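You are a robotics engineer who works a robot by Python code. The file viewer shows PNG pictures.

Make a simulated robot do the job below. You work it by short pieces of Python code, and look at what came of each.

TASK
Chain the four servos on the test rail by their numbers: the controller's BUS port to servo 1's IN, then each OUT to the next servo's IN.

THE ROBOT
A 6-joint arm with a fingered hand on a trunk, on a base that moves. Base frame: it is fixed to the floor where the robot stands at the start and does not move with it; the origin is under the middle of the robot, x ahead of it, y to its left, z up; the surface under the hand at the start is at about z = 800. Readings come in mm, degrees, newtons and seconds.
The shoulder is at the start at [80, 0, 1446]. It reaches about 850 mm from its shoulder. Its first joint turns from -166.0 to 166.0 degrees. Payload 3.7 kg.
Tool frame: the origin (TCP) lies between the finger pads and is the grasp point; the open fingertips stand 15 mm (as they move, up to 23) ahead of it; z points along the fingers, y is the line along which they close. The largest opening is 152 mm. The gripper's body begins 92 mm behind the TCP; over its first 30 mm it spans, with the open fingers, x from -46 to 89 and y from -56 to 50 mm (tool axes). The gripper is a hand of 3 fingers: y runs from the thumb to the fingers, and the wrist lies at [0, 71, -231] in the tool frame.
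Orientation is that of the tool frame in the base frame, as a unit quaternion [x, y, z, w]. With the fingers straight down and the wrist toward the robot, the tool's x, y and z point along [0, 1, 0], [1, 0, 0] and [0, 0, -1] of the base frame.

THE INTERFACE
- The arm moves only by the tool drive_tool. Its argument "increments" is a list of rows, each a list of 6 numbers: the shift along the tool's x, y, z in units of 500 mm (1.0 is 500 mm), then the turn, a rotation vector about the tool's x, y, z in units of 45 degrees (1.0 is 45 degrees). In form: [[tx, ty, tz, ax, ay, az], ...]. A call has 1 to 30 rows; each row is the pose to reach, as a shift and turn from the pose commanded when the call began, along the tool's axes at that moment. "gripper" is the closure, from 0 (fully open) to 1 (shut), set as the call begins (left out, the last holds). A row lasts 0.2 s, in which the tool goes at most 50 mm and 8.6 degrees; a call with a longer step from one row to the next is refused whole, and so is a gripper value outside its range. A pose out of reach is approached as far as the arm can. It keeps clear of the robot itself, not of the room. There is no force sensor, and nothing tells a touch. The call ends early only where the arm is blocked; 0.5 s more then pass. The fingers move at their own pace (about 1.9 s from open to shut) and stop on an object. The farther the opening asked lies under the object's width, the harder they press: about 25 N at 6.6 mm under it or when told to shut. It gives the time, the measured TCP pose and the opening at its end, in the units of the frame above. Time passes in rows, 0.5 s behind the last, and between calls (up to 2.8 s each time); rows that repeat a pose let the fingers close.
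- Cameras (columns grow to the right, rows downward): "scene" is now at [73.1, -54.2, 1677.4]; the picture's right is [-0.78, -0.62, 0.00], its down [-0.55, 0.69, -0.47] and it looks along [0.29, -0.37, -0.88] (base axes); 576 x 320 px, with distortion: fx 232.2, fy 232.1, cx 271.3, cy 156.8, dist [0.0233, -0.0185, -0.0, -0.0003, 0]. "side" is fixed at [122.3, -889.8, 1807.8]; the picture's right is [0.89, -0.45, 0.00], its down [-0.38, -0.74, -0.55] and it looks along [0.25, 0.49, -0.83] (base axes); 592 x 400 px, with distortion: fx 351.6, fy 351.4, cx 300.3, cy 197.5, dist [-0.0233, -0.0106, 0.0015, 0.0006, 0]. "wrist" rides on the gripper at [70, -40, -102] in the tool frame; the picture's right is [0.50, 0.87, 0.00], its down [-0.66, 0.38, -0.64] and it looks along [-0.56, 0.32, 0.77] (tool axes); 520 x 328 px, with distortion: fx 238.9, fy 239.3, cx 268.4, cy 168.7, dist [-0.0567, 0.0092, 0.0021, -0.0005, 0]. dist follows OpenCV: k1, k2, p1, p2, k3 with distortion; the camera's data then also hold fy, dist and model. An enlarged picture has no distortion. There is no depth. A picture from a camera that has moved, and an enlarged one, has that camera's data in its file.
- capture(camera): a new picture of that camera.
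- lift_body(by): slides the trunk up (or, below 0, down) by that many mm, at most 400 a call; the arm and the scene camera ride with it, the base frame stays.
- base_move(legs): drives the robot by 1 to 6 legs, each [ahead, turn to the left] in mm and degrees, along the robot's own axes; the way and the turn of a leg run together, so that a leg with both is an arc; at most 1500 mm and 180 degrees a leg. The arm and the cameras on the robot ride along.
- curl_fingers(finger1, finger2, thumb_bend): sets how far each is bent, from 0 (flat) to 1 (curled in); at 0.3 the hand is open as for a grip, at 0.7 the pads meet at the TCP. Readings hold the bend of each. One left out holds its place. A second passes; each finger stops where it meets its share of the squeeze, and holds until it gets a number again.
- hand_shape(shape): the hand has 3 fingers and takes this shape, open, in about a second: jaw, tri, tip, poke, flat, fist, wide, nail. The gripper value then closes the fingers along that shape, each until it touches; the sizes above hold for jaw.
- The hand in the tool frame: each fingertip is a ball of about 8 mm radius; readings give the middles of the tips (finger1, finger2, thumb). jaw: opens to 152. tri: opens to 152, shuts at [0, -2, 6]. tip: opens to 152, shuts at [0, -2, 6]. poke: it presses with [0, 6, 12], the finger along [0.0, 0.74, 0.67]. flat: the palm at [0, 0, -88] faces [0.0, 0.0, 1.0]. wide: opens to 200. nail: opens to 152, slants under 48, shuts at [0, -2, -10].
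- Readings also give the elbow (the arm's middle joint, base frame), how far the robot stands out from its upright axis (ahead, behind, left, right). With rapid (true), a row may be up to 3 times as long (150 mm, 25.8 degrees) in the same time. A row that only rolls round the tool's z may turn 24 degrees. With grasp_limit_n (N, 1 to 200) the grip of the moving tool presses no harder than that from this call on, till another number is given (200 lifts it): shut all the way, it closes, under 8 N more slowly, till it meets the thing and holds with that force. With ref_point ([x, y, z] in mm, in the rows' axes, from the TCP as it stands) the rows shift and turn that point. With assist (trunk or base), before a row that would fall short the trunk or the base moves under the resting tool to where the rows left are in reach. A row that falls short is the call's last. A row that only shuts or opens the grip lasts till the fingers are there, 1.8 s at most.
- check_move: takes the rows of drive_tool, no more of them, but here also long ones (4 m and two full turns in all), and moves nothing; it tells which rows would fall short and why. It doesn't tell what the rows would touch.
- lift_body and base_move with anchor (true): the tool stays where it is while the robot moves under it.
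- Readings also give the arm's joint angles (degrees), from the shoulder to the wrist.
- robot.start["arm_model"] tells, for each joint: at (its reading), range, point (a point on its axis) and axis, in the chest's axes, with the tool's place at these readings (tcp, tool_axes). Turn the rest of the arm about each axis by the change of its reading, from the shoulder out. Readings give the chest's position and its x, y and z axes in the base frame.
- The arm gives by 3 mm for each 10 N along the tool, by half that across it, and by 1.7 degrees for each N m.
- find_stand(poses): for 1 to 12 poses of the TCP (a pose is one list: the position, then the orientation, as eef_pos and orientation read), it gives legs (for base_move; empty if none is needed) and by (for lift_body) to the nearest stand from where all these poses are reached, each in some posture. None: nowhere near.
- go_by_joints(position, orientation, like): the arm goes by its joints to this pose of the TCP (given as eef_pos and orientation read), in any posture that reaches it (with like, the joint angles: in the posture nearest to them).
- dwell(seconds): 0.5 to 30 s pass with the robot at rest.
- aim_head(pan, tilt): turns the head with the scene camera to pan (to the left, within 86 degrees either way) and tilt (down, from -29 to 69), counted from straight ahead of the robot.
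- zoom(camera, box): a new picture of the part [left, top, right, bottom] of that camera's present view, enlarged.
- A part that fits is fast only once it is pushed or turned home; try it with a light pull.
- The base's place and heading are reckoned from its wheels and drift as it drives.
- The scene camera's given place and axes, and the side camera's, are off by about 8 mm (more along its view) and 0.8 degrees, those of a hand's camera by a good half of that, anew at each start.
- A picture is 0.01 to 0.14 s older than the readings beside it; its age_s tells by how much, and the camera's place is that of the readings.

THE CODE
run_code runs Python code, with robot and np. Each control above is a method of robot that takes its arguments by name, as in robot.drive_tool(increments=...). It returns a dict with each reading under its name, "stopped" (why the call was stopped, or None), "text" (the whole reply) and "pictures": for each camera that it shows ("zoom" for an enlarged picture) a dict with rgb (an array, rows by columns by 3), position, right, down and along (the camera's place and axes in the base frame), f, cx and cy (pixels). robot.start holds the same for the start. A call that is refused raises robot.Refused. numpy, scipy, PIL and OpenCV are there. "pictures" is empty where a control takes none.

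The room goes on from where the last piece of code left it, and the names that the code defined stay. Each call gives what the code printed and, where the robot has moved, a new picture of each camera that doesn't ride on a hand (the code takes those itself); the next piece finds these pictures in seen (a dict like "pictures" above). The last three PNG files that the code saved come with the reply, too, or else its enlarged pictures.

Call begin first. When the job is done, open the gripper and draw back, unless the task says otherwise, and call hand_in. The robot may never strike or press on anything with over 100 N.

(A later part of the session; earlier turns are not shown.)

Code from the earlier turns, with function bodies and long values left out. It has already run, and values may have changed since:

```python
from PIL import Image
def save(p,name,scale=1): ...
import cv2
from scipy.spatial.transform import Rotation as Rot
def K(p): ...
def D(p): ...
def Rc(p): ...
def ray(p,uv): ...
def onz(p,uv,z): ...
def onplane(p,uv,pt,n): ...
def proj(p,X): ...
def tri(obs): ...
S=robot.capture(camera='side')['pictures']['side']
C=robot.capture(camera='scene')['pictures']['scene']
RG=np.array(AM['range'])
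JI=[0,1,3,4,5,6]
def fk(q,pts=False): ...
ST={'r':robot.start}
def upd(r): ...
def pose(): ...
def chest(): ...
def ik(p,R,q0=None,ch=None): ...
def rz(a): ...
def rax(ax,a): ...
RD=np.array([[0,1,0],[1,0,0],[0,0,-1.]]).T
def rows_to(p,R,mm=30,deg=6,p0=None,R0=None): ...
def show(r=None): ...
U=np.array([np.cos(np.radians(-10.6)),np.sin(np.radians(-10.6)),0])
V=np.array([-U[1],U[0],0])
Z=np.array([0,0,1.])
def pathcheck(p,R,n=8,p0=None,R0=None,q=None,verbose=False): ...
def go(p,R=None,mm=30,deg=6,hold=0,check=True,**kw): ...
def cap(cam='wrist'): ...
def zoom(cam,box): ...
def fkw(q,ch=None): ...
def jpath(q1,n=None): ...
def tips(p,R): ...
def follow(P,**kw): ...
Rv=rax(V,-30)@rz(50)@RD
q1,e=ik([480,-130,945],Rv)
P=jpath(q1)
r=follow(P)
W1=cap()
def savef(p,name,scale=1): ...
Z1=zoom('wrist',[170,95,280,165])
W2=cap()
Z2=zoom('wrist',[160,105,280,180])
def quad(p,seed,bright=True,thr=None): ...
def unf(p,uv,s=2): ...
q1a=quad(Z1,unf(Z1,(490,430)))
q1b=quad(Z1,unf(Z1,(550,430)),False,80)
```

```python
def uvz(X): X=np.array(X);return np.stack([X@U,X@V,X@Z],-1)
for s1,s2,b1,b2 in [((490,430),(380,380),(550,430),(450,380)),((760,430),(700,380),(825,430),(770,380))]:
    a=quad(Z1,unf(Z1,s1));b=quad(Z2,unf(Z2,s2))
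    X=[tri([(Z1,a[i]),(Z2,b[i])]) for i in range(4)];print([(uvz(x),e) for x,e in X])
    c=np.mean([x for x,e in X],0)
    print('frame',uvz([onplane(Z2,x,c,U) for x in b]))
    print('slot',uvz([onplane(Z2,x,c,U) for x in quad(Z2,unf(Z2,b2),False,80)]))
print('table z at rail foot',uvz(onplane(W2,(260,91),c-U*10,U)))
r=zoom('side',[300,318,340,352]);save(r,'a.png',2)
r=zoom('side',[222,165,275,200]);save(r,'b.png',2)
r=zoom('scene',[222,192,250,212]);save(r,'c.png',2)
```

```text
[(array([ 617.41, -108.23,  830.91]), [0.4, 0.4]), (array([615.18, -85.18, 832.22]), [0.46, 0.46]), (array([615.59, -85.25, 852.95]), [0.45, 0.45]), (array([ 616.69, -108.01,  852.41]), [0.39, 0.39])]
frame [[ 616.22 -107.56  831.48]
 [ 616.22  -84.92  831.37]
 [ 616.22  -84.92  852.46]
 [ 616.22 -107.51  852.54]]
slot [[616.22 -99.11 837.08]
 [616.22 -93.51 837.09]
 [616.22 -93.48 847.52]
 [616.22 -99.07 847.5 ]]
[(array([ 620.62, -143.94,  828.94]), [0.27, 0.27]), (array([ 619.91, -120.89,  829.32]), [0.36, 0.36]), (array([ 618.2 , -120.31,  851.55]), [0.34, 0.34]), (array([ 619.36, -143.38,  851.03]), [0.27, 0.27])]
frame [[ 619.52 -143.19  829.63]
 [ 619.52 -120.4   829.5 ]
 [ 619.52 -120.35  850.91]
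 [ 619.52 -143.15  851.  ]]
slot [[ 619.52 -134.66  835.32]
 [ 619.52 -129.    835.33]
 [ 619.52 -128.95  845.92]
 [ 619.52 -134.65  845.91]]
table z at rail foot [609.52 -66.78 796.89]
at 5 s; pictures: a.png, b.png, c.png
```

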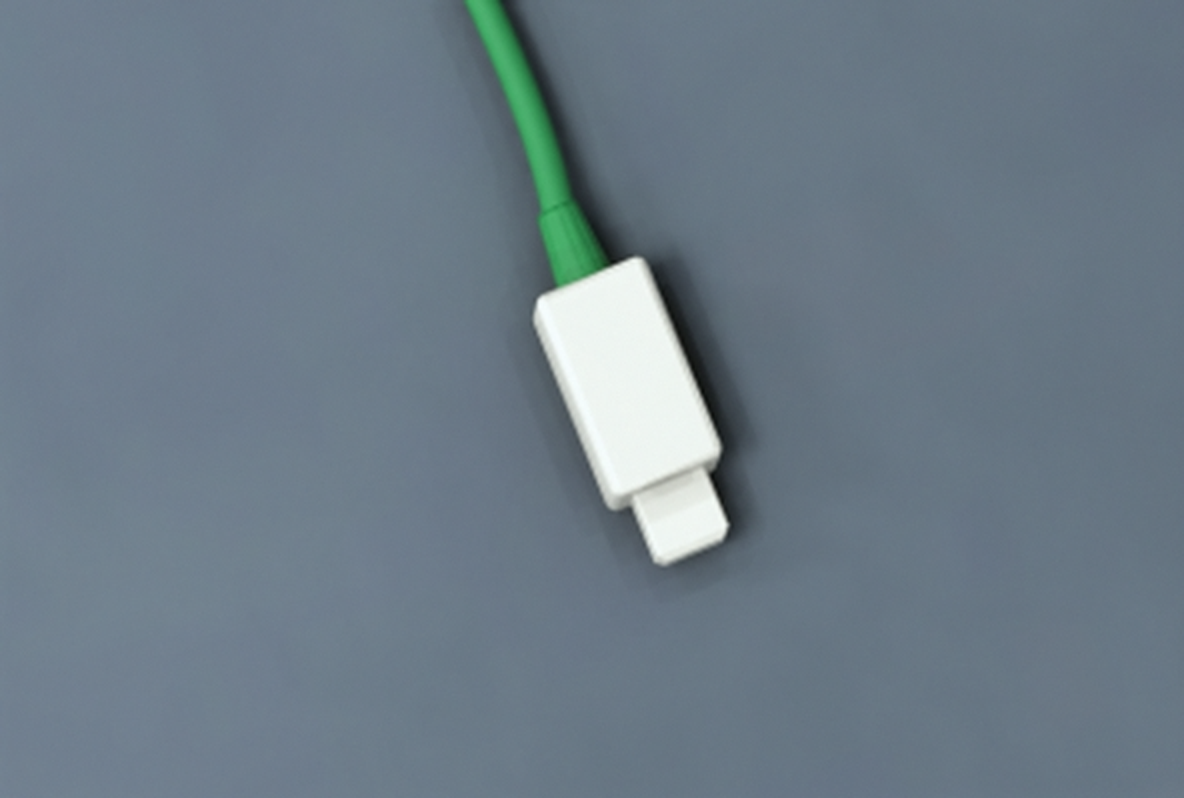

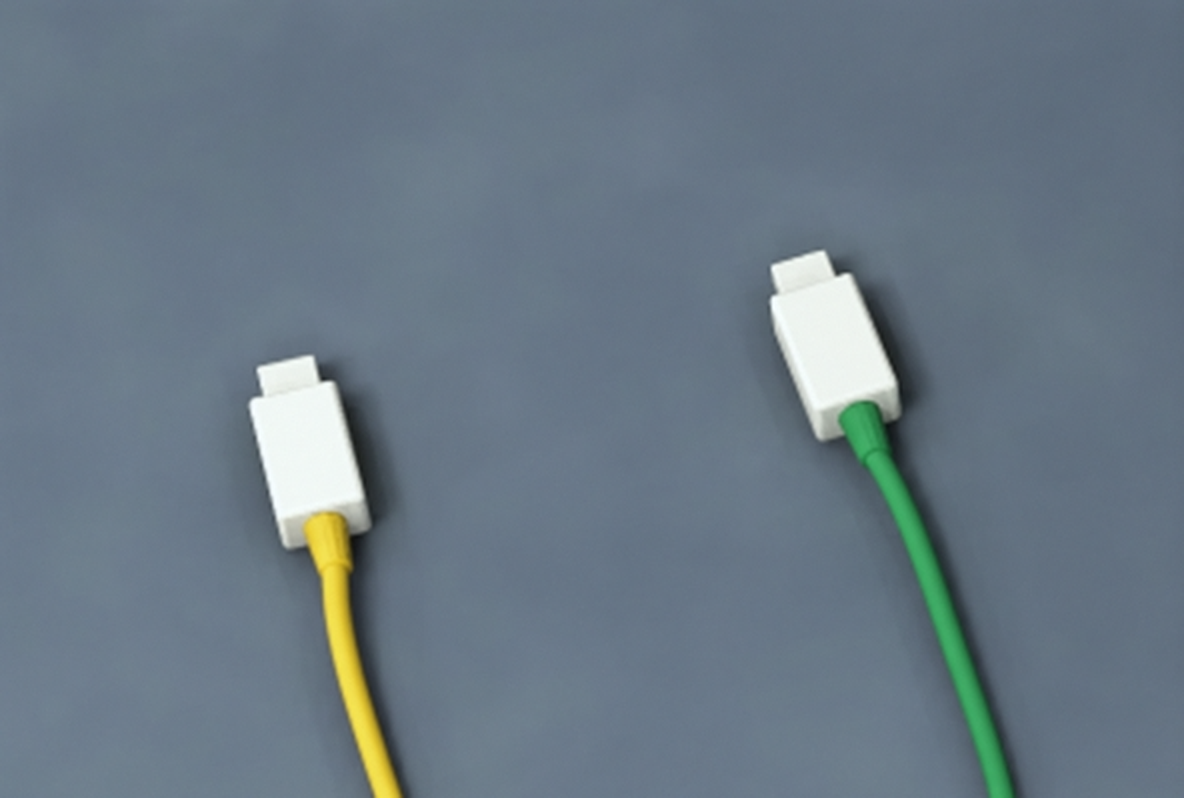

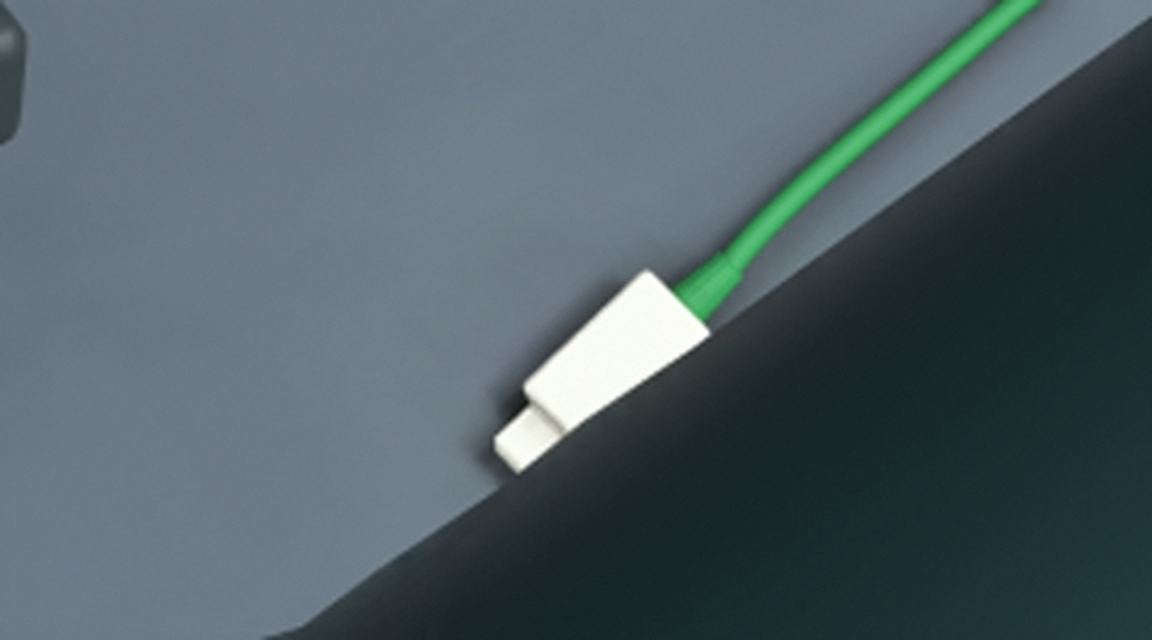

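```python
Rn=rz(70)@rax([0,1,0],-20)@RD
q1,e=ik([400,-200,930],Rn);print(q1,e)
P=jpath(q1);print(min(tips(p,R)[:,2].min() for p,R in P))
follow(P);show()
out=[]
for b in [0.4,0.5,0.6,0.65,0.7]:
    r=upd(robot.curl_fingers(finger1=b,finger2=b,thumb_bend=b));print(b,r['bend'],r['fingertips'],r['opening'])
uv=proj(S,pose()[0]+[0,0,60]);print(uv)
save(zoom('side',[uv[0]-60,uv[1]-45,uv[0]+60,uv[1]+40]),'a.png',2)
save(cap(),'b.png',2)
```

```text
[  33.91   14.14    0.     87.04  -19.51  -95.84 -106.83] 6.419797966773247e-12
873.3587863302147
t 6.8 pos [400.0, -202.9, 931.4] q [0.173, 0.969, 0.173, 0.028] open 151.6 J [34.3, 14.5, 0.0, 87.1, -19.3, -96.5, -107.2] chest [-0.1, 0.9, 1476.8]
0.4 [0.4, 0.4, 0.36] [[57.6, 33.0, 6.8], [-57.0, 32.7, 6.4], [0.3, -71.5, 6.0]] 104.0
0.5 [0.5, 0.5, 0.5] [[41.2, 22.9, 5.5], [-40.9, 22.9, 6.1], [0.3, -46.1, 7.2]] 66.0
0.6 [0.6, 0.6, 0.6] [[24.3, 14.4, 5.7], [-23.9, 13.5, 6.2], [0.1, -28.1, 5.7]] 33.3
0.65 [0.65, 0.65, 0.65] [[15.3, 9.4, 5.8], [-15.2, 8.8, 6.6], [-0.2, -17.5, 6.4]] 16.1
0.7 [0.69, 0.69, 0.7] [[8.4, 4.7, 6.3], [-8.5, 5.6, 6.2], [-0.1, -8.8, 6.9]] 1.0
[279.87 143.5 ]
at 12 s; pictures: scene, side, a.png, b.png
```

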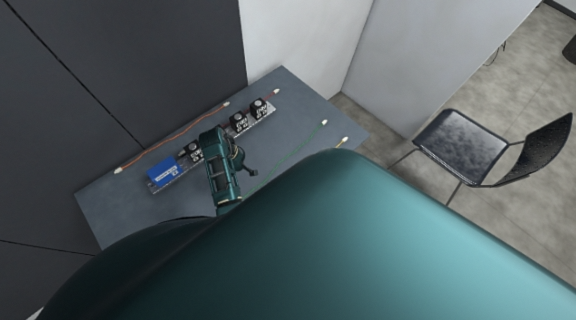

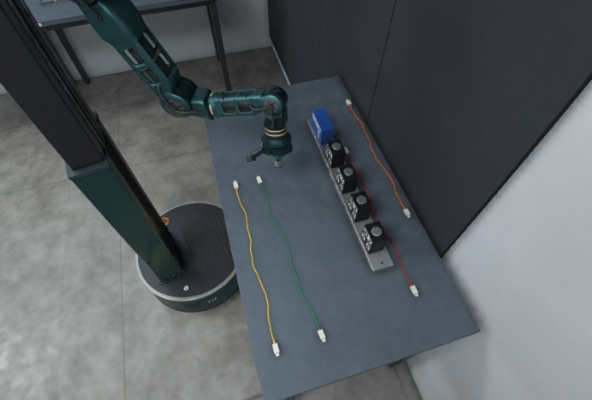

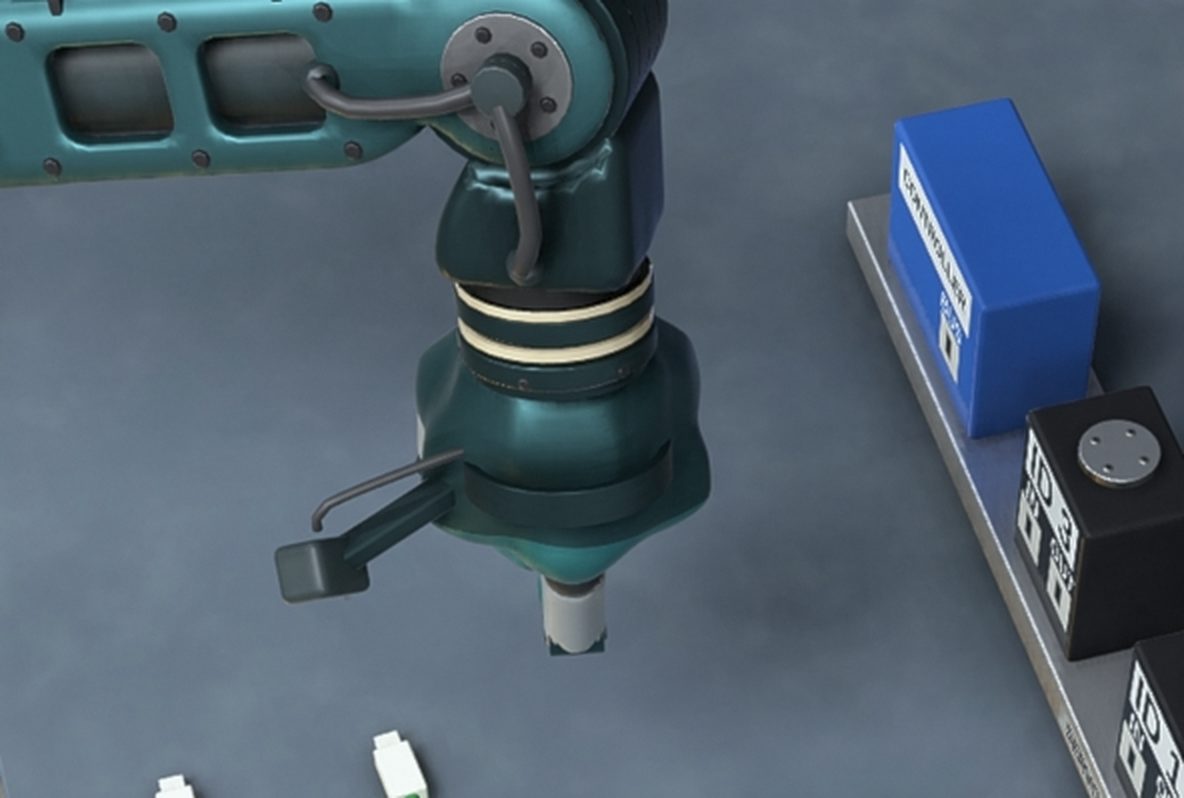

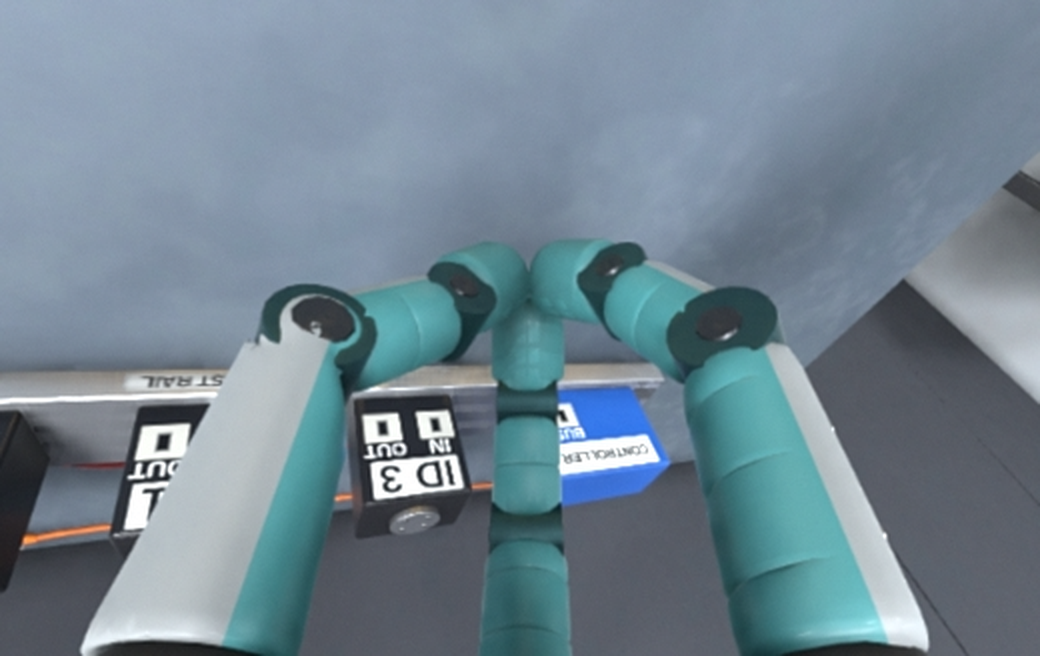

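```python
W=cap()
def totool(p):
    a,B=p['tool'];q=dict(p);q['position']=B.T@(p['position']-a)
    for k in('right','down','along'):q[k]=B.T@p[k]
    return q
Wt=totool(W);print(Wt['position'],Wt['right'],Wt['down'],Wt['along'])
for uv in [(322,317),(462,285)]: print(onplane(Wt,(uv[0]/2,uv[1]/2),[9,0,0],np.array([1.,0,0])))
print(proj(Wt,[[0,-8.8,6.5],[8.4,4.7,6.3],[-8.5,5.6,6.2]])*2)
save(zoom('wrist',[190,100,340,200]),'a.png',2)
r=upd(robot.hand_shape(shape='nail'));print(r['fingertips'],r['opening'],r['bend'])
for g in [0.6,0.75,0.85,0.92]:
    r=upd(robot.drive_tool(increments=[[0]*6]*3,gripper=g));print(g,r['fingertips'],r['opening'],r['bend'])
save(cap(),'b.png',2)
save(zoom('wrist',[190,100,340,200]),'c.png',2)
```

```text
[  68.78  -40.08 -100.17] [0.5  0.87 0.  ] [-0.66  0.38 -0.65] [-0.56  0.32  0.76]
[  9.   -46.9  -37.73]
[  9.   -24.67 -11.84]
[[509.64 295.34]
 [568.1  294.29]
 [539.54 337.02]]
[[70.8, 41.2, 7.8], [-71.0, 40.4, 6.8], [-0.4, -83.0, 7.2]] 142.4 [0.31, 0.31, 0.32]
0.6 [[33.1, 19.3, -2.6], [-33.2, 19.5, -2.1], [0.4, -37.8, -0.6]] 59.5 [0.56, 0.56, 0.46]
0.75 [[23.0, 12.5, -10.1], [-23.4, 13.2, -9.8], [0.0, -26.9, -9.9]] 37.0 [0.65, 0.65, 0.52]
0.85 [[17.2, 10.1, -10.4], [-16.4, 10.0, -10.2], [0.3, -20.0, -9.6]] 22.6 [0.7, 0.7, 0.56]
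0.92 [[12.2, 7.3, -9.4], [-11.4, 6.4, -10.4], [-0.4, -13.6, -10.4]] 11.5 [0.73, 0.73, 0.59]
at 20 s; pictures: scene, side, a.png, b.png, c.png
```

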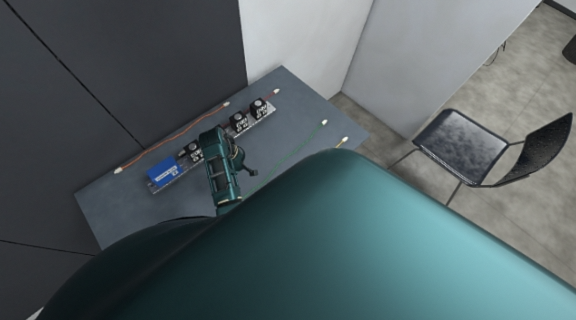

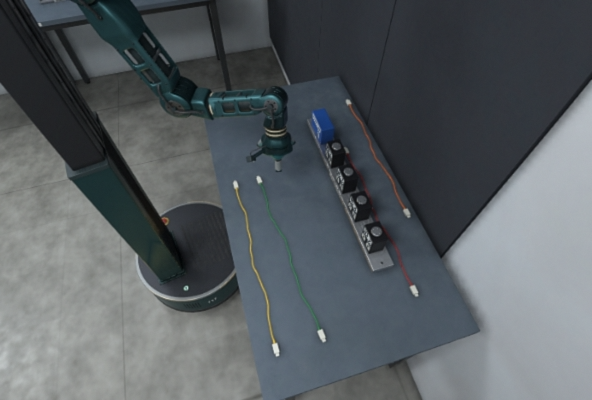

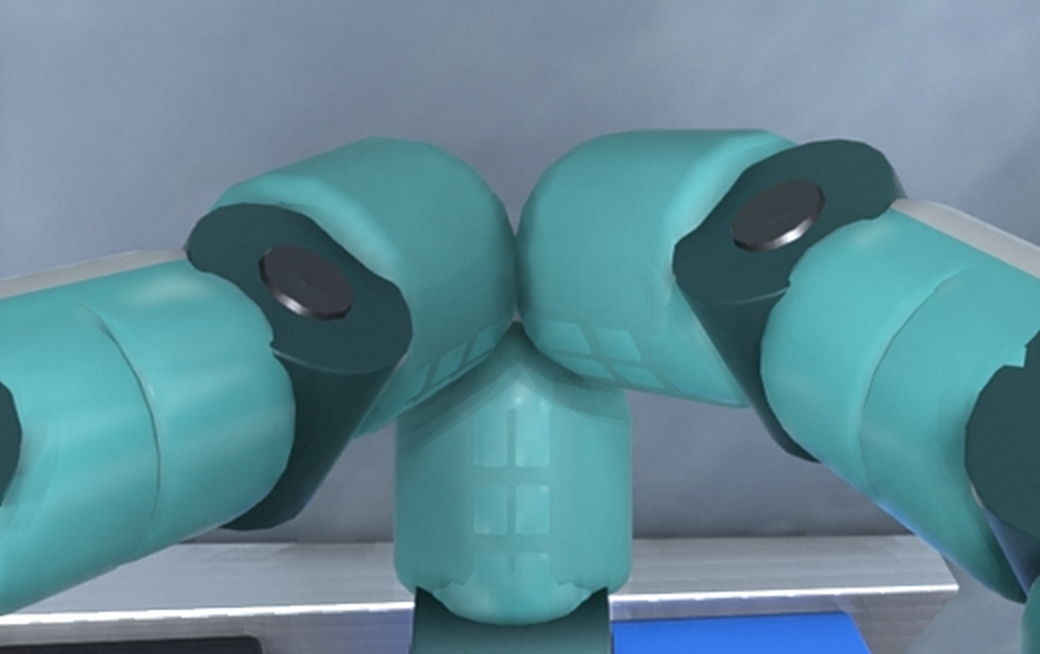

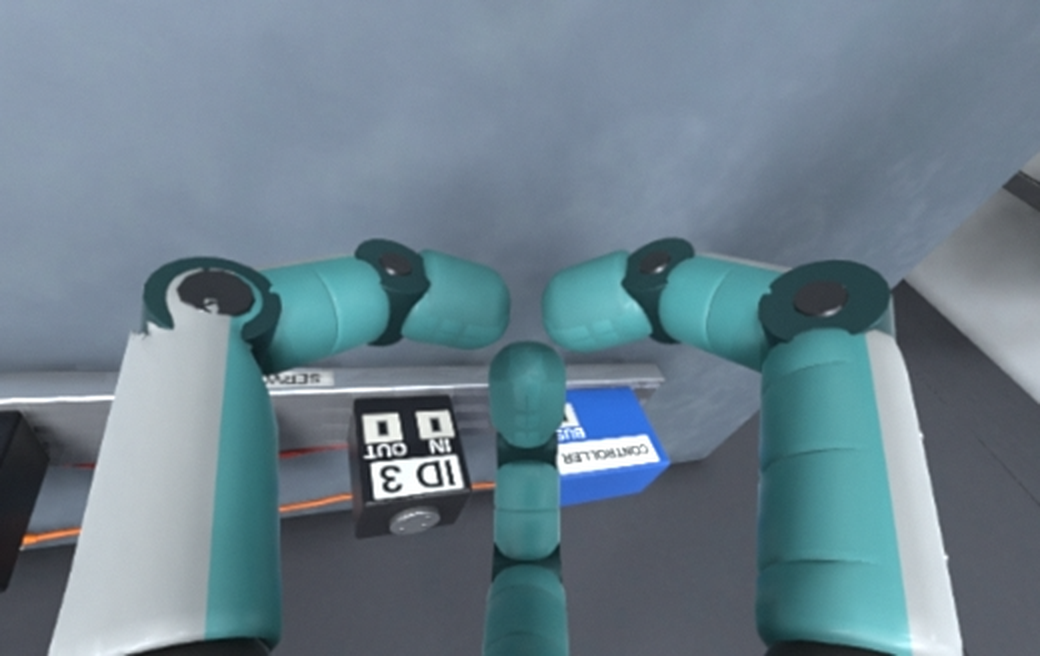

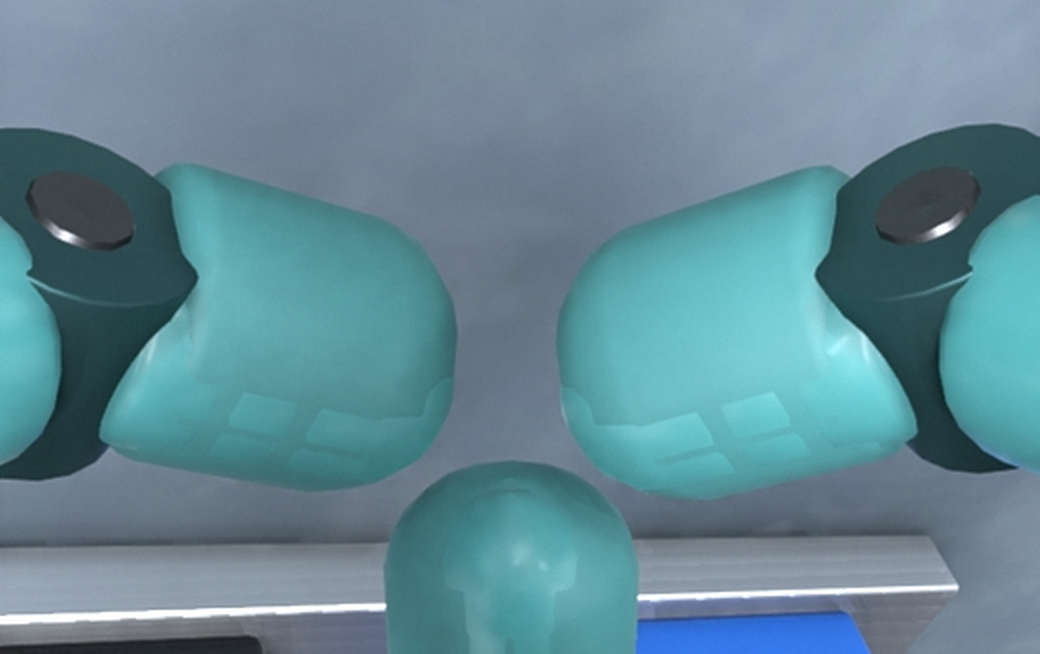

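```python
def vline(p,uv1,uv2):
    o,d1=ray(p,uv1);o,d2=ray(p,uv2);n=np.cross(d1,d2);n/=np.linalg.norm(n);return n,n@o
pl=[vline(S,(395.5,0),(368.5,120)),vline(W1,(310.5,175),(317.5,326)),vline(C,(3,2),(140,144))]
A=np.array([n[:2] for n,c in pl]);b=np.array([c-n[2]*1000 for n,c in pl]);x=np.linalg.lstsq(A,b,rcond=None)[0];print([n for n,c in pl],uvz([x[0],x[1],1000]),A@x-b)
print('table back edge',uvz(onz(W2,(270,167.5),800)),uvz(onz(W1,(260,157.5),800)))
def P3(u,v,z): return u*U+v*V+z*Z
YAW=-10.6
def Rp(yaw,phi,roll=0):
    # tool y (plug nose) heads at 'yaw' from U; z pitched toward the nose by phi; roll about nose axis
    return rz(YAW+yaw)@rax([1,0,0],roll)@rax([0,1,0],-phi)@RD
def bestik(p,R,bu,bv,hs=range(1476,1000,-60),hd=0):
    out=[]
    for h in hs:
        ch=(P3(bu,bv,h),rz(YAW+hd));best=None
        for q0 in ([0,20,0,70,0,-80,0],[0,20,0,70,-30,-70,-100],[0,20,0,70,30,-70,100]):
            q,e=ik(p,R,q0,ch)
            m=min((q-RG[:,0])[JI].min(),(RG[:,1]-q)[JI].min(),q[3]-20)
            if e<1 and (best is None or m>best): best=m
        if best is not None and best>2: out.append(h)
    return (max(out),min(out)) if out else None
T=dict(bus=(595,-20,845,0,30),out2=(595,-465,845,0,30),y1=(283,-104,812,90,20),y2=(286,-666,812,-90,20),g1=(365,-105,812,90,20),g2=(413,-666,812,-90,20),r1=(709,-60,812,90,20),r2=(714,-624,812,-90,20),o1=(814,184,812,90,20),o2=(808,-376,812,-90,20))
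for bu,bv in [(0,0),(0,-300),(80,-300)]:
    print(bu,bv,{k:bestik(P3(*t[:3]),Rp(*t[3:]),bu,bv) for k,t in T.items()})
```

```text
[array([-0.74,  0.67,  0.01]), array([ 0.  , -1.  , -0.01]), array([ 0.06,  1.  , -0.01])] [ 826.86   44.38 1000.  ] [-0.06 -0.71 -0.67]
table back edge [817.43 -53.69 800.  ] [834.77 -57.36 800.  ]
0 0 {'bus': (1416, 1356), 'out2': None, 'y1': (1476, 1296), 'y2': None, 'g1': (1476, 1296), 'g2': None, 'r1': None, 'r2': None, 'o1': None, 'o2': None}
0 -300 {'bus': (1296, 1296), 'out2': (1416, 1356), 'y1': (1476, 1416), 'y2': (1476, 1416), 'g1': (1476, 1416), 'g2': (1356, 1356), 'r1': None, 'r2': None, 'o1': None, 'o2': None}
80 -300 {'bus': (1416, 1356), 'out2': (1476, 1416), 'y1': (1476, 1416), 'y2': (1476, 1416), 'g1': (1476, 1416), 'g2': (1416, 1356), 'r1': (1116, 1116), 'r2': None, 'o1': None, 'o2': None}
at 20 s; pictures: none, as the robot has not moved
```

```python
r=upd(robot.hand_shape(shape='jaw'))
for i in range(6):
    r=upd(robot.dwell(seconds=0.5)) if i<3 else upd(robot.drive_tool(increments=[[0]*6]))
    w=cap();wt=totool(w);print(r['eef_pos'],r['orientation'],w['position'],np.round(w['along']*1000,1),wt['position'],r['joint angles'],r['chest position'])
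r=upd(robot.curl_fingers(finger1=.55,finger2=.5,thumb_bend=.55))
for b in [.7,.8,.9,1.0]:
    r=upd(robot.curl_fingers(finger2=b));print(b,r['bend'],r['fingertips'])
    if b==.8: save(cap(),'a.png',2)
r=upd(robot.curl_fingers(finger1=.65,thumb_bend=.65));print(r['bend'],r['fingertips'])
save(cap(),'b.png',2)
n,c=vline(S,(183,272),(104,162));print('column edge x at y=-40,-60,-80',[(c-n[1]*y-n[2]*600)/n[0] for y in(-40,-60,-80)])
```

```text
[400.3, -202.8, 931.4] [0.174, 0.969, 0.173, 0.028] [ 311.2 -246.7 1012. ] [ 717.3  339.3 -608.5] [  68.81  -39.99 -100.14] [34.2, 14.5, 0.0, 87.1, -19.4, -96.5, -107.0] [-0.1, 1.0, 1476.8]
[400.3, -202.8, 931.4] [0.174, 0.969, 0.173, 0.028] [ 311.2 -246.7 1012. ] [ 717.3  339.3 -608.5] [  68.81  -39.99 -100.14] [34.2, 14.5, 0.0, 87.1, -19.4, -96.5, -107.0] [-0.1, 1.0, 1476.8]
[400.3, -202.8, 931.4] [0.174, 0.969, 0.173, 0.028] [ 311.2 -246.7 1012. ] [ 717.3  339.3 -608.5] [  68.81  -39.99 -100.14] [34.2, 14.5, 0.0, 87.1, -19.4, -96.5, -107.0] [-0.1, 1.0, 1476.8]
[400.3, -202.7, 931.4] [0.174, 0.969, 0.173, 0.028] [ 311.2 -246.7 1012. ] [ 717.3  339.3 -608.5] [  68.78  -40.08 -100.17] [34.2, 14.5, 0.0, 87.1, -19.4, -96.5, -107.0] [-0.1, 1.0, 1476.8]
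[400.3, -202.8, 931.4] [0.174, 0.969, 0.173, 0.028] [ 311.2 -246.8 1012. ] [ 717.3  339.3 -608.5] [  68.78  -40.08 -100.17] [34.2, 14.5, 0.0, 87.1, -19.4, -96.5, -107.0] [-0.1, 1.0, 1476.8]
[400.3, -202.8, 931.4] [0.174, 0.969, 0.173, 0.028] [ 311.2 -246.7 1012. ] [ 717.3  339.3 -608.5] [  68.81  -39.99 -100.14] [34.2, 14.5, 0.0, 87.1, -19.4, -96.5, -107.0] [-0.1, 1.0, 1476.8]
0.7 [0.55, 0.65, 0.55] [[32.7, 19.7, 6.9], [-14.3, 8.0, 8.0], [0.0, -36.9, 5.7]]
0.8 [0.55, 0.79, 0.55] [[32.7, 19.7, 6.9], [5.5, -3.9, -7.2], [0.0, -36.9, 5.7]]
0.9 [0.55, 0.9, 0.4] [[32.7, 19.7, 6.9], [16.1, -8.8, -28.3], [0.4, -36.3, 4.5]]
1.0 [0.55, 0.99, 0.56] [[32.7, 19.7, 6.9], [18.9, -11.4, -46.0], [-0.3, -26.5, -0.4]]
[0.65, 1.0, 0.66] [[15.8, 9.9, 5.3], [18.4, -11.1, -47.4], [0.0, -11.4, -1.1]]
column edge x at y=-40,-60,-80 [np.float64(-102.47657512911005), np.float64(-97.37908552173155), np.float64(-92.28159591435306)]
at 30 s; pictures: scene, side, a.png, b.png
```

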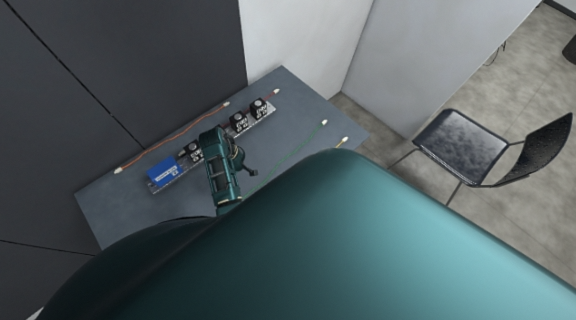

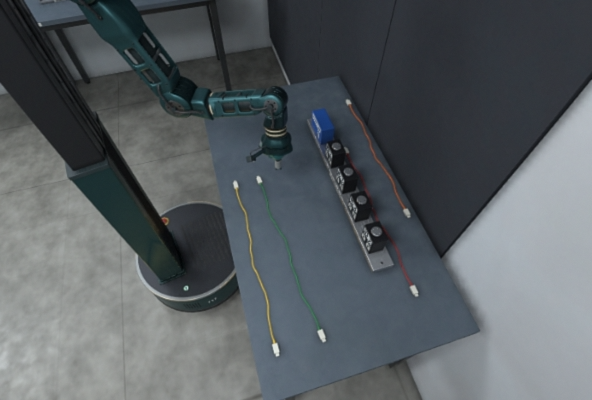

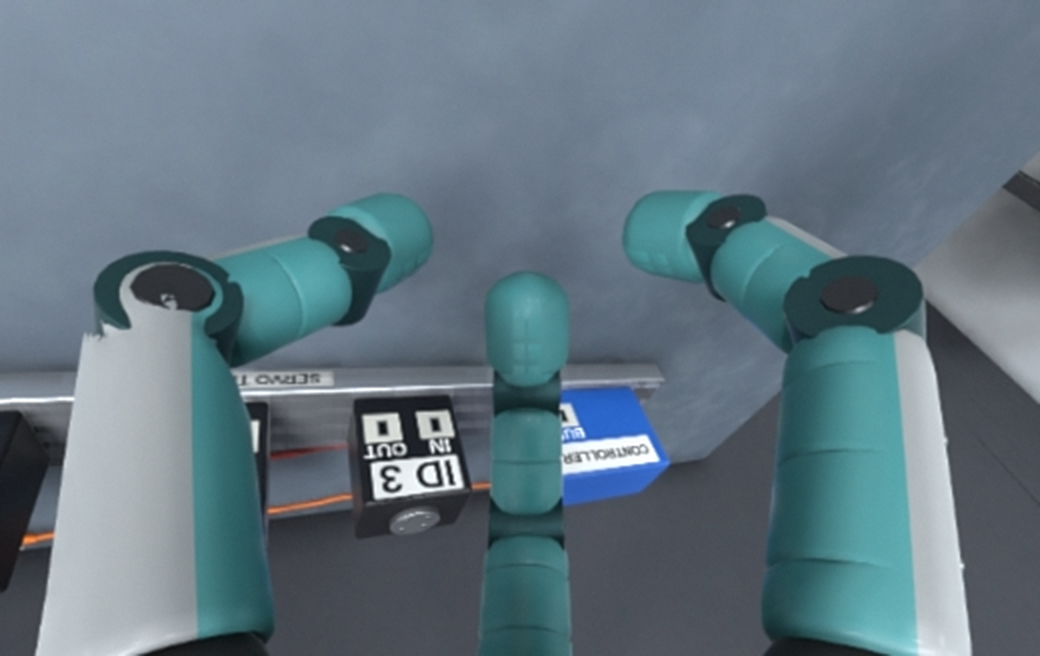

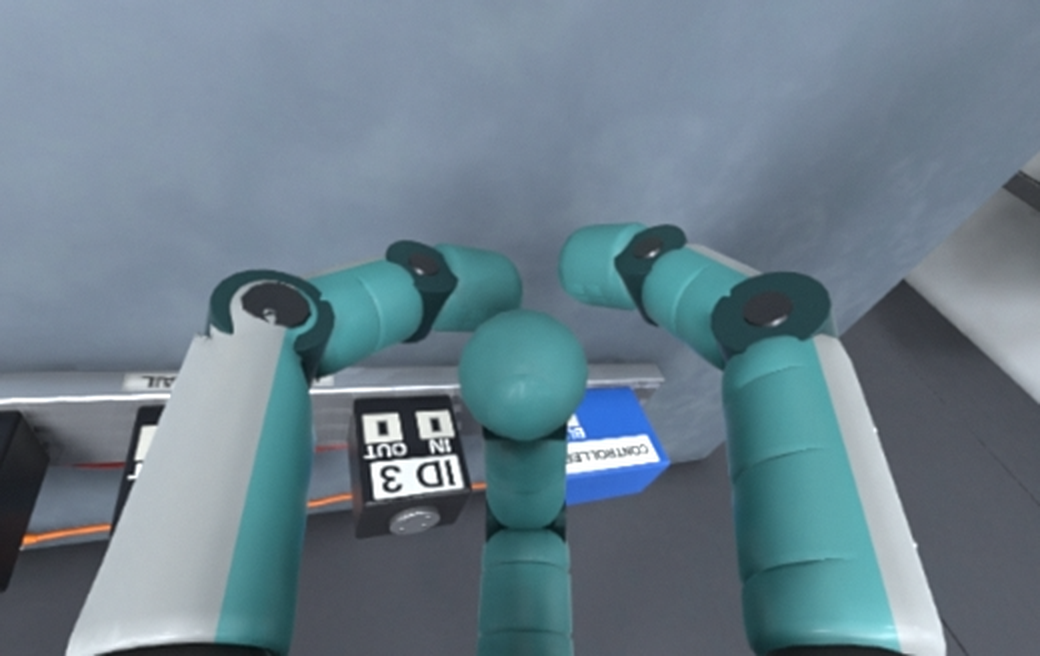

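```python
r=upd(robot.hand_shape(shape='jaw'))
r=upd(robot.curl_fingers(finger1=.55,finger2=.55,thumb_bend=.6));print(r['bend'],r['fingertips'])
for b in [.7,.8,.9,1.0]:
    r=upd(robot.curl_fingers(thumb_bend=b));print(b,r['bend'],r['fingertips'])
    if b==.8: save(cap(),'a.png',2)
for b in [.6,.63,.66]:
    r=upd(robot.curl_fingers(finger1=b,finger2=b));print(r['bend'],r['fingertips'])
w=cap();save(w,'b.png',2)
uv=proj(S,pose()[0]+[0,0,30]);save(zoom('side',[uv[0]-35,uv[1]-25,uv[0]+35,uv[1]+25]),'c.png',2)
```

```text
[0.55, 0.55, 0.6] [[32.1, 19.2, 6.0], [-31.6, 18.7, 5.8], [-0.3, -27.3, 5.9]]
0.7 [0.55, 0.55, 0.7] [[32.1, 19.2, 6.0], [-31.6, 18.7, 5.8], [0.1, -7.9, 5.8]]
0.8 [0.55, 0.55, 0.84] [[32.1, 19.2, 6.0], [-31.6, 18.7, 5.8], [0.6, 9.6, -8.6]]
0.9 [0.55, 0.55, 0.91] [[32.1, 19.2, 6.0], [-31.6, 18.7, 5.8], [-0.2, 22.6, -26.0]]
1.0 [0.55, 0.55, 1.0] [[32.1, 19.2, 6.0], [-31.6, 18.7, 5.8], [-0.4, 30.1, -40.1]]
[0.6, 0.6, 1.0] [[24.0, 14.2, 5.9], [-24.2, 14.2, 6.0], [-0.4, 30.1, -40.1]]
[0.63, 0.63, 1.0] [[19.1, 11.1, 6.1], [-19.5, 10.9, 5.8], [-0.4, 30.1, -40.1]]
[0.66, 0.66, 1.0] [[13.5, 8.1, 6.5], [-14.2, 8.2, 6.0], [-0.4, 30.1, -40.1]]
at 39 s; pictures: scene, side, a.png, b.png, c.png
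```

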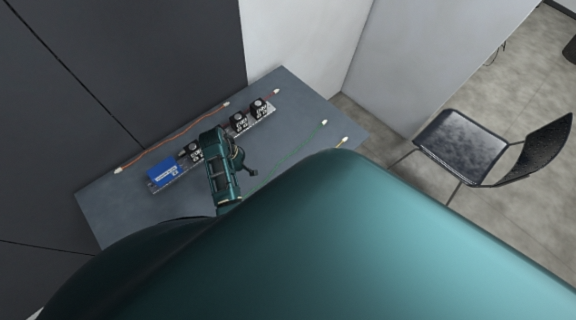

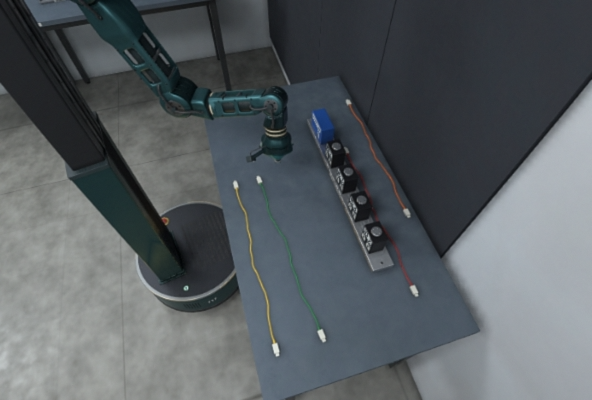

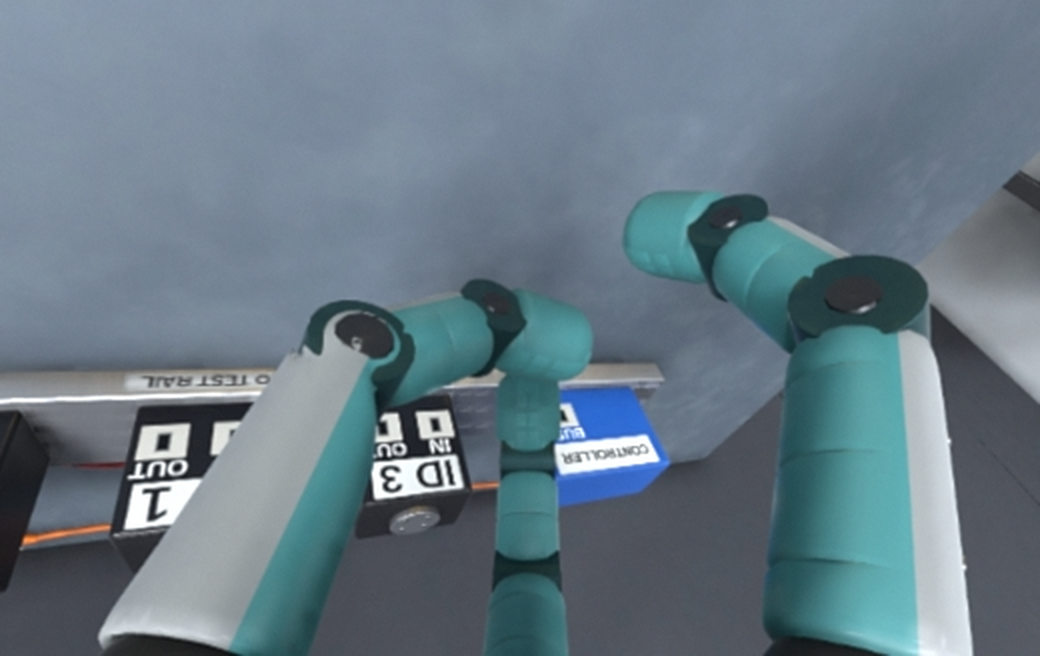

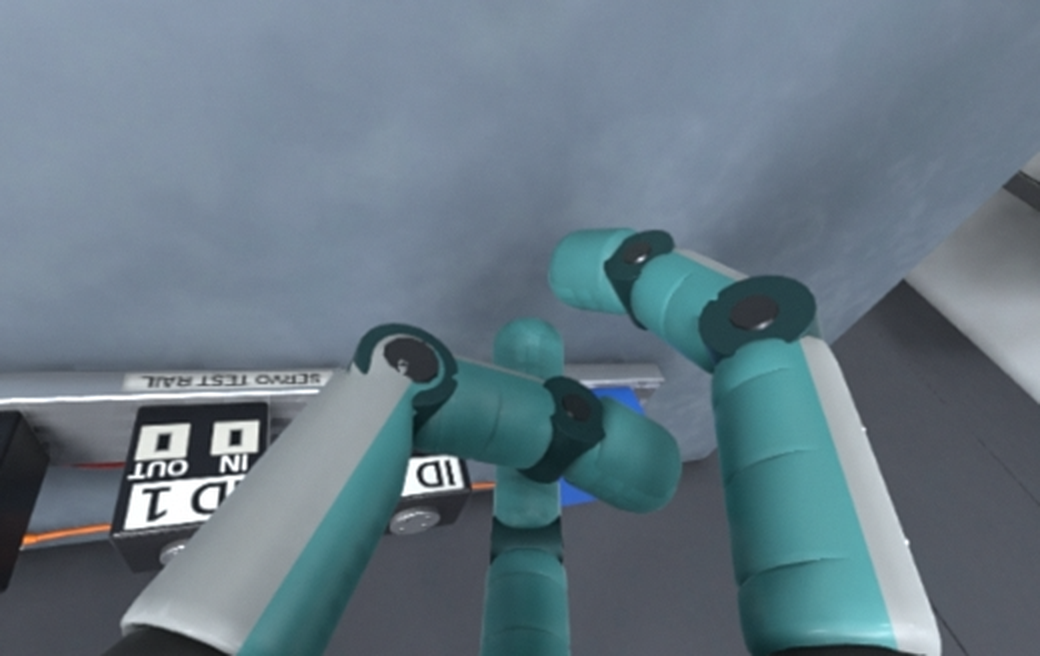

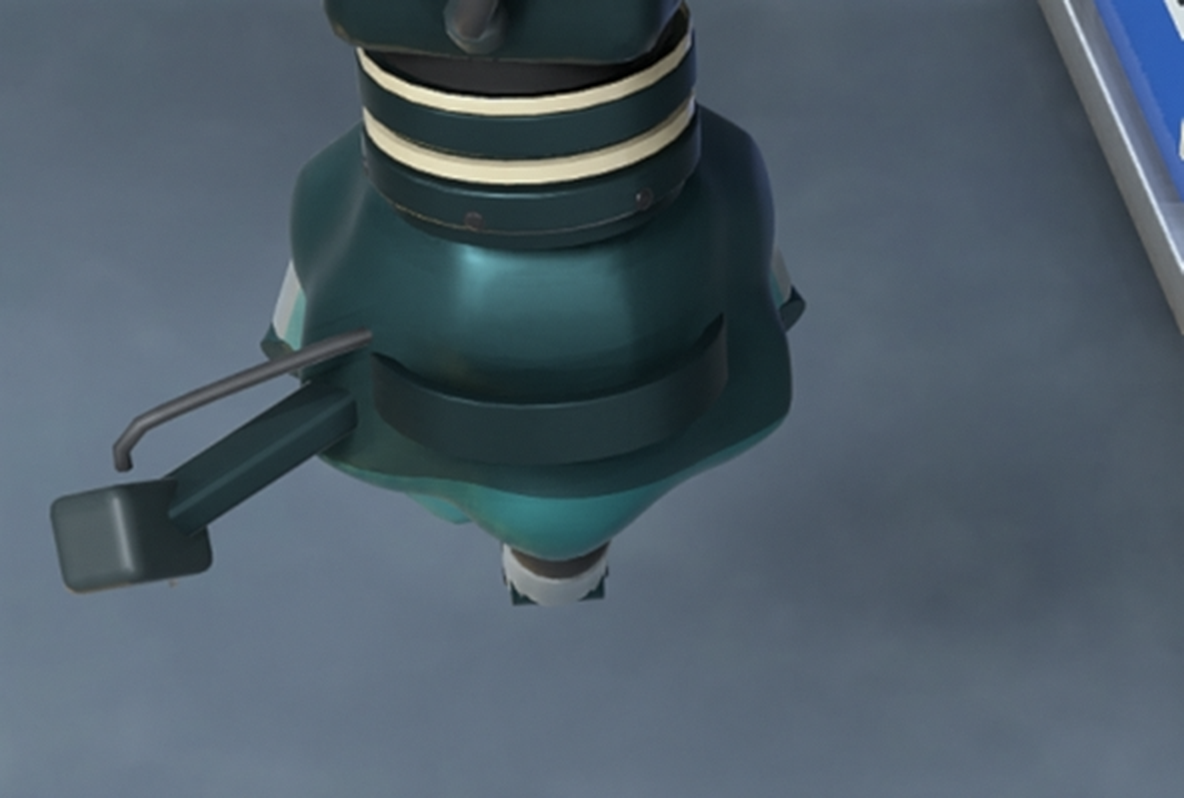

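```python
from scipy.ndimage import map_coordinates
FW,FH,SW,SH=22.7,21.3,5.6,10.5
def gray(p): return p['rgb'].astype(np.float32)[...,:2].mean(2)
def rectify(p,Xc,a,b,half=26,res=.1,img=None):
    s=np.arange(-half,half+res/2,res);A,B=np.meshgrid(s,s)
    X=Xc+A[...,None]*a+B[...,None]*b
    Y=(X.reshape(-1,3)-p['position'])@Rc(p)
    if D(p).any(): uv=proj(p,X.reshape(-1,3))
    else: uv=Y[:,:2]/Y[:,2:]*p['f']+[p['cx'],p['cy']]
    uv=uv.reshape(len(s),len(s),2).astype(np.float32)
    return cv2.remap(gray(p) if img is None else img,uv[...,0],uv[...,1],cv2.INTER_LINEAR),s
def portfit(p,Xc,a=None,half=26):
    a=V if a is None else a
    g,s=rectify(p,Xc,a,Z,half);t=np.arange(-13,13.01,.1);A,B=np.meshgrid(t,t)
    T=((abs(A)<FW/2)&(abs(B)<FH/2)&~((abs(A)<SW/2)&(abs(B)<SH/2))).astype(np.float32)
    m=cv2.matchTemplate(g,T,cv2.TM_CCOEFF_NORMED);j,i=np.unravel_index(m.argmax(),m.shape);c=np.array([s[i]+13,s[j]+13]);sc=m.max()
    L=[];worst=0
    for ax,sg in [(1,-1),(0,1),(1,1),(0,-1)]:
        h=[FW/2,FH/2];pts=[]
        for k in np.linspace(-.8,.8,25):
            ks=np.arange(-1.2,1.21,.05);x=np.tile(c,(len(ks),1));x[:,1-ax]+=k*h[1-ax];x[:,ax]+=sg*(h[ax]+ks)
            pr=map_coordinates(g,[(x[:,1]-s[0])/.1,(x[:,0]-s[0])/.1],order=1);d=-np.diff(pr);w=np.clip(d-d.max()*.4,0,None)
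            if pr[0]-pr.min()<40: continue
            pts.append(w@((x[1:]+x[:-1])/2)/w.sum())
        if len(pts)<12: return None,sc
        pts=np.array(pts,np.float32);v=cv2.fitLine(pts,cv2.DIST_HUBER,0.03,.001,.001).ravel();l=np.cross([v[2],v[3],1],[v[2]+v[0],v[3]+v[1],1]);L.append(l)
        worst=max(worst,np.percentile(abs(pts@l[:2]+l[2]),80))
    if worst>.15: return None,sc
    cs=np.array([np.cross(L[i-1],L[i]) for i in range(4)]);cs=cs[:,:2]/cs[:,2:]
    return proj(p,Xc+cs[:,:1]*a+cs[:,1:]*Z),sc   # corners: (-v,-z),(+v,-z),(+v,+z),(-v,+z)
def zoom_at(cam,p,X,half=30):
    uv=proj(p,X);d=np.linalg.norm(np.array(X)-p['position']);h,w=p['rgb'].shape[:2]
    e=np.array([proj(p,X+half*k) for k in (Rc(p)[:,0],-Rc(p)[:,0],Rc(p)[:,1],-Rc(p)[:,1])])
    b=[max(0,e[:,0].min()),max(0,e[:,1].min()),min(w,e[:,0].max()),min(h,e[:,1].max())]
    if b[2]-b[0]<12 or b[3]-b[1]<12: return None
    return zoom(cam,b)
PORT={'3in':P3(618,-96.5,841),'3out':P3(618,-131.5,841)}
c=onplane(W2,(334.5,136),PORT['3in'],U);PORT['bus']=c
c=onplane(W1,(123.5,119),PORT['3in'],U);PORT['1in']=c;PORT['1out']=c-35*V
print({k:uvz(x) for k,x in PORT.items()})
CAL=[]
def calshot():
    w=cap();out={}
    for k,X in PORT.items():
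        uv=proj(w,X)
        if not(25<uv[0]<495 and 25<uv[1]<303):continue
        z=zoom_at('wrist',w,X,26)
        c,sc=portfit(z,X)
        if c is not None and sc>.7: out[k]=(z,c)
    CAL.append((w,out,dict(ST['r'])));print(len(CAL),list(out));return w
upd(robot.hand_shape(shape='jaw'))
w=calshot();save(w,'a.png',2)
for k,(z,c) in CAL[-1][1].items(): print(k,uvz(onplane(z,c.mean(0),PORT[k],U)))
```

```text
{'3in': array([618. , -96.5, 841. ]), '3out': array([ 618. , -131.5,  841. ]), 'bus': array([618.  ,   3.37, 840.31]), '1in': array([ 618.  , -214.41,  842.1 ]), '1out': array([ 618.  , -249.41,  842.1 ])}
1 ['3in', '3out', 'bus']
3in [618.   -96.67 841.3 ]
3out [ 618.   -130.79  841.63]
bus [618.     2.24 840.38]
at 41 s; pictures: scene, side, a.png
```

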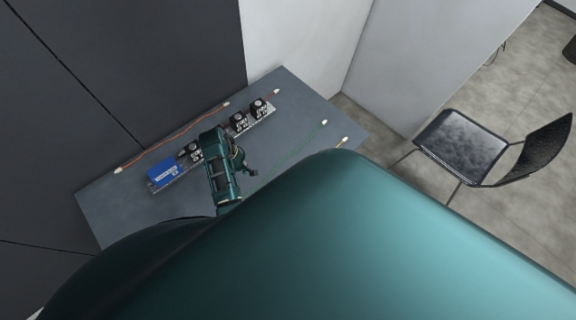

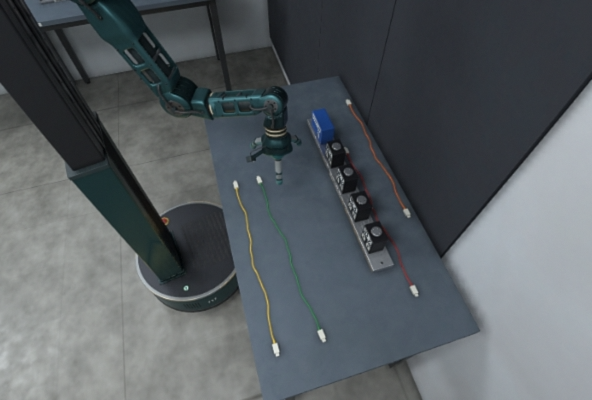

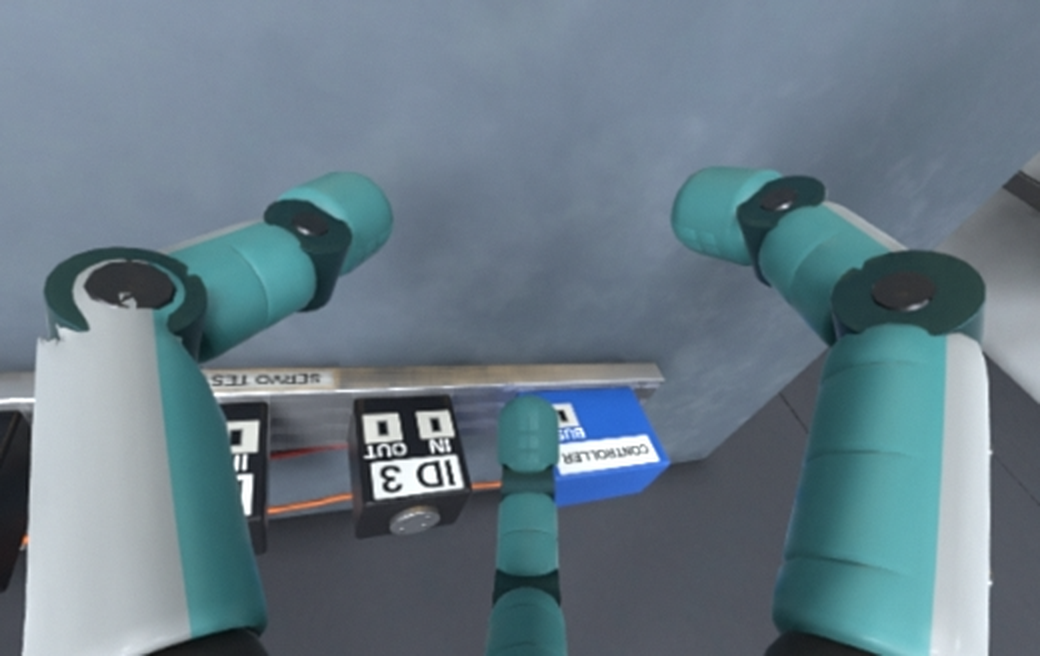

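```python
TABLE=800.
def handpts():
    ft=np.array(ST['r']['fingertips']);P=[];
    for t,dv in zip(ft,[np.array([.866,.5,0]),np.array([-.866,.5,0]),np.array([0,-1.,0])]):
        r=t@dv;kn=dv*(47+max(-19,(r-9))*0.45)+[0,0,-38];P+=[(t,9),((t+kn)/2,10),(kn,12),(dv*38+[0,0,-92],16)]
    P+=[(np.array([72,-41,-108.]),22),(np.array([0,0,-115.]),52),(np.array([0,30,-180.]),45),(np.array([0,71,-231.]),55)]
    return np.array([a for a,b in P]),np.array([b for a,b in P])
def clear(p,R):
    X,r=handpts();Y=uvz(p+X@R.T)
    lo=np.array([617,-520,700]);hi=np.array([680,105,897])
    db=np.linalg.norm(np.maximum(np.maximum(lo-Y,Y-hi),0),axis=1)-r
    return np.array([(Y[:,2]-TABLE-r).min(),db.min(),(828-Y[:,0]-r).min()])
def lin(p,R,mm=30,deg=6,p0=None,R0=None):
    if p0 is None:p0,R0=pose()
    rv=Rot.from_matrix(R0.T@R).as_rotvec();n=max(1,int(np.ceil(max(np.linalg.norm(p-p0)/mm,np.degrees(np.linalg.norm(rv))/deg))))
    return [(p0+(p-p0)*k/n,R0@Rot.from_rotvec(rv*k/n).as_matrix()) for k in range(1,n+1)]
def safe(p,R,minc=12,joint=False,**kw):
    p=np.array(p,float);q=None;P=lin(p,R);ok=not joint
    for a,B in P:
        q,e=ik(a,B,q)
        if e>.5: ok=False
    if not ok:
        if e>.5: q,e=ik(p,R)
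        if e>.5: raise Exception(f'unreachable {e:.1f} {q}')
        P=jpath(q);P[-1]=(p,R)
    c=np.min([clear(a,B) for a,B in P],0)
    if c.min()<minc: raise Exception(f'clearance {c} joint={not ok}')
    return follow(P,**kw)
upd(robot.curl_fingers(finger1=.45,finger2=.45,thumb_bend=.45))
for u,v,z,yaw,tilt in [(520,-120,890,60,30),(540,-150,875,60,40),(530,-110,880,30,35),(530,-130,875,5,35),(520,-170,880,20,45),(520,-80,880,85,35),(530,-160,870,80,20),(510,-140,865,50,15)]:
    try:
        safe(P3(u,v,z),rax(V,-tilt)@rz(YAW+yaw)@RD);upd(robot.dwell(seconds=.5));w=calshot()
    except Exception as e: print(e)
save(w,'a.png',2)
```

```text
2 ['3in', '3out', 'bus', '1in']
3 ['3in', '3out', '1in', '1out']
4 ['3in', '3out', '1in', '1out']
5 ['3out', '1in']
6 ['3out', '1in', '1out']
7 ['3in', '3out', 'bus', '1in', '1out']
8 ['3in', '3out', 'bus', '1in', '1out']
9 ['3in', '3out', '1in', '1out']
at 58 s; pictures: scene, side, a.png
```

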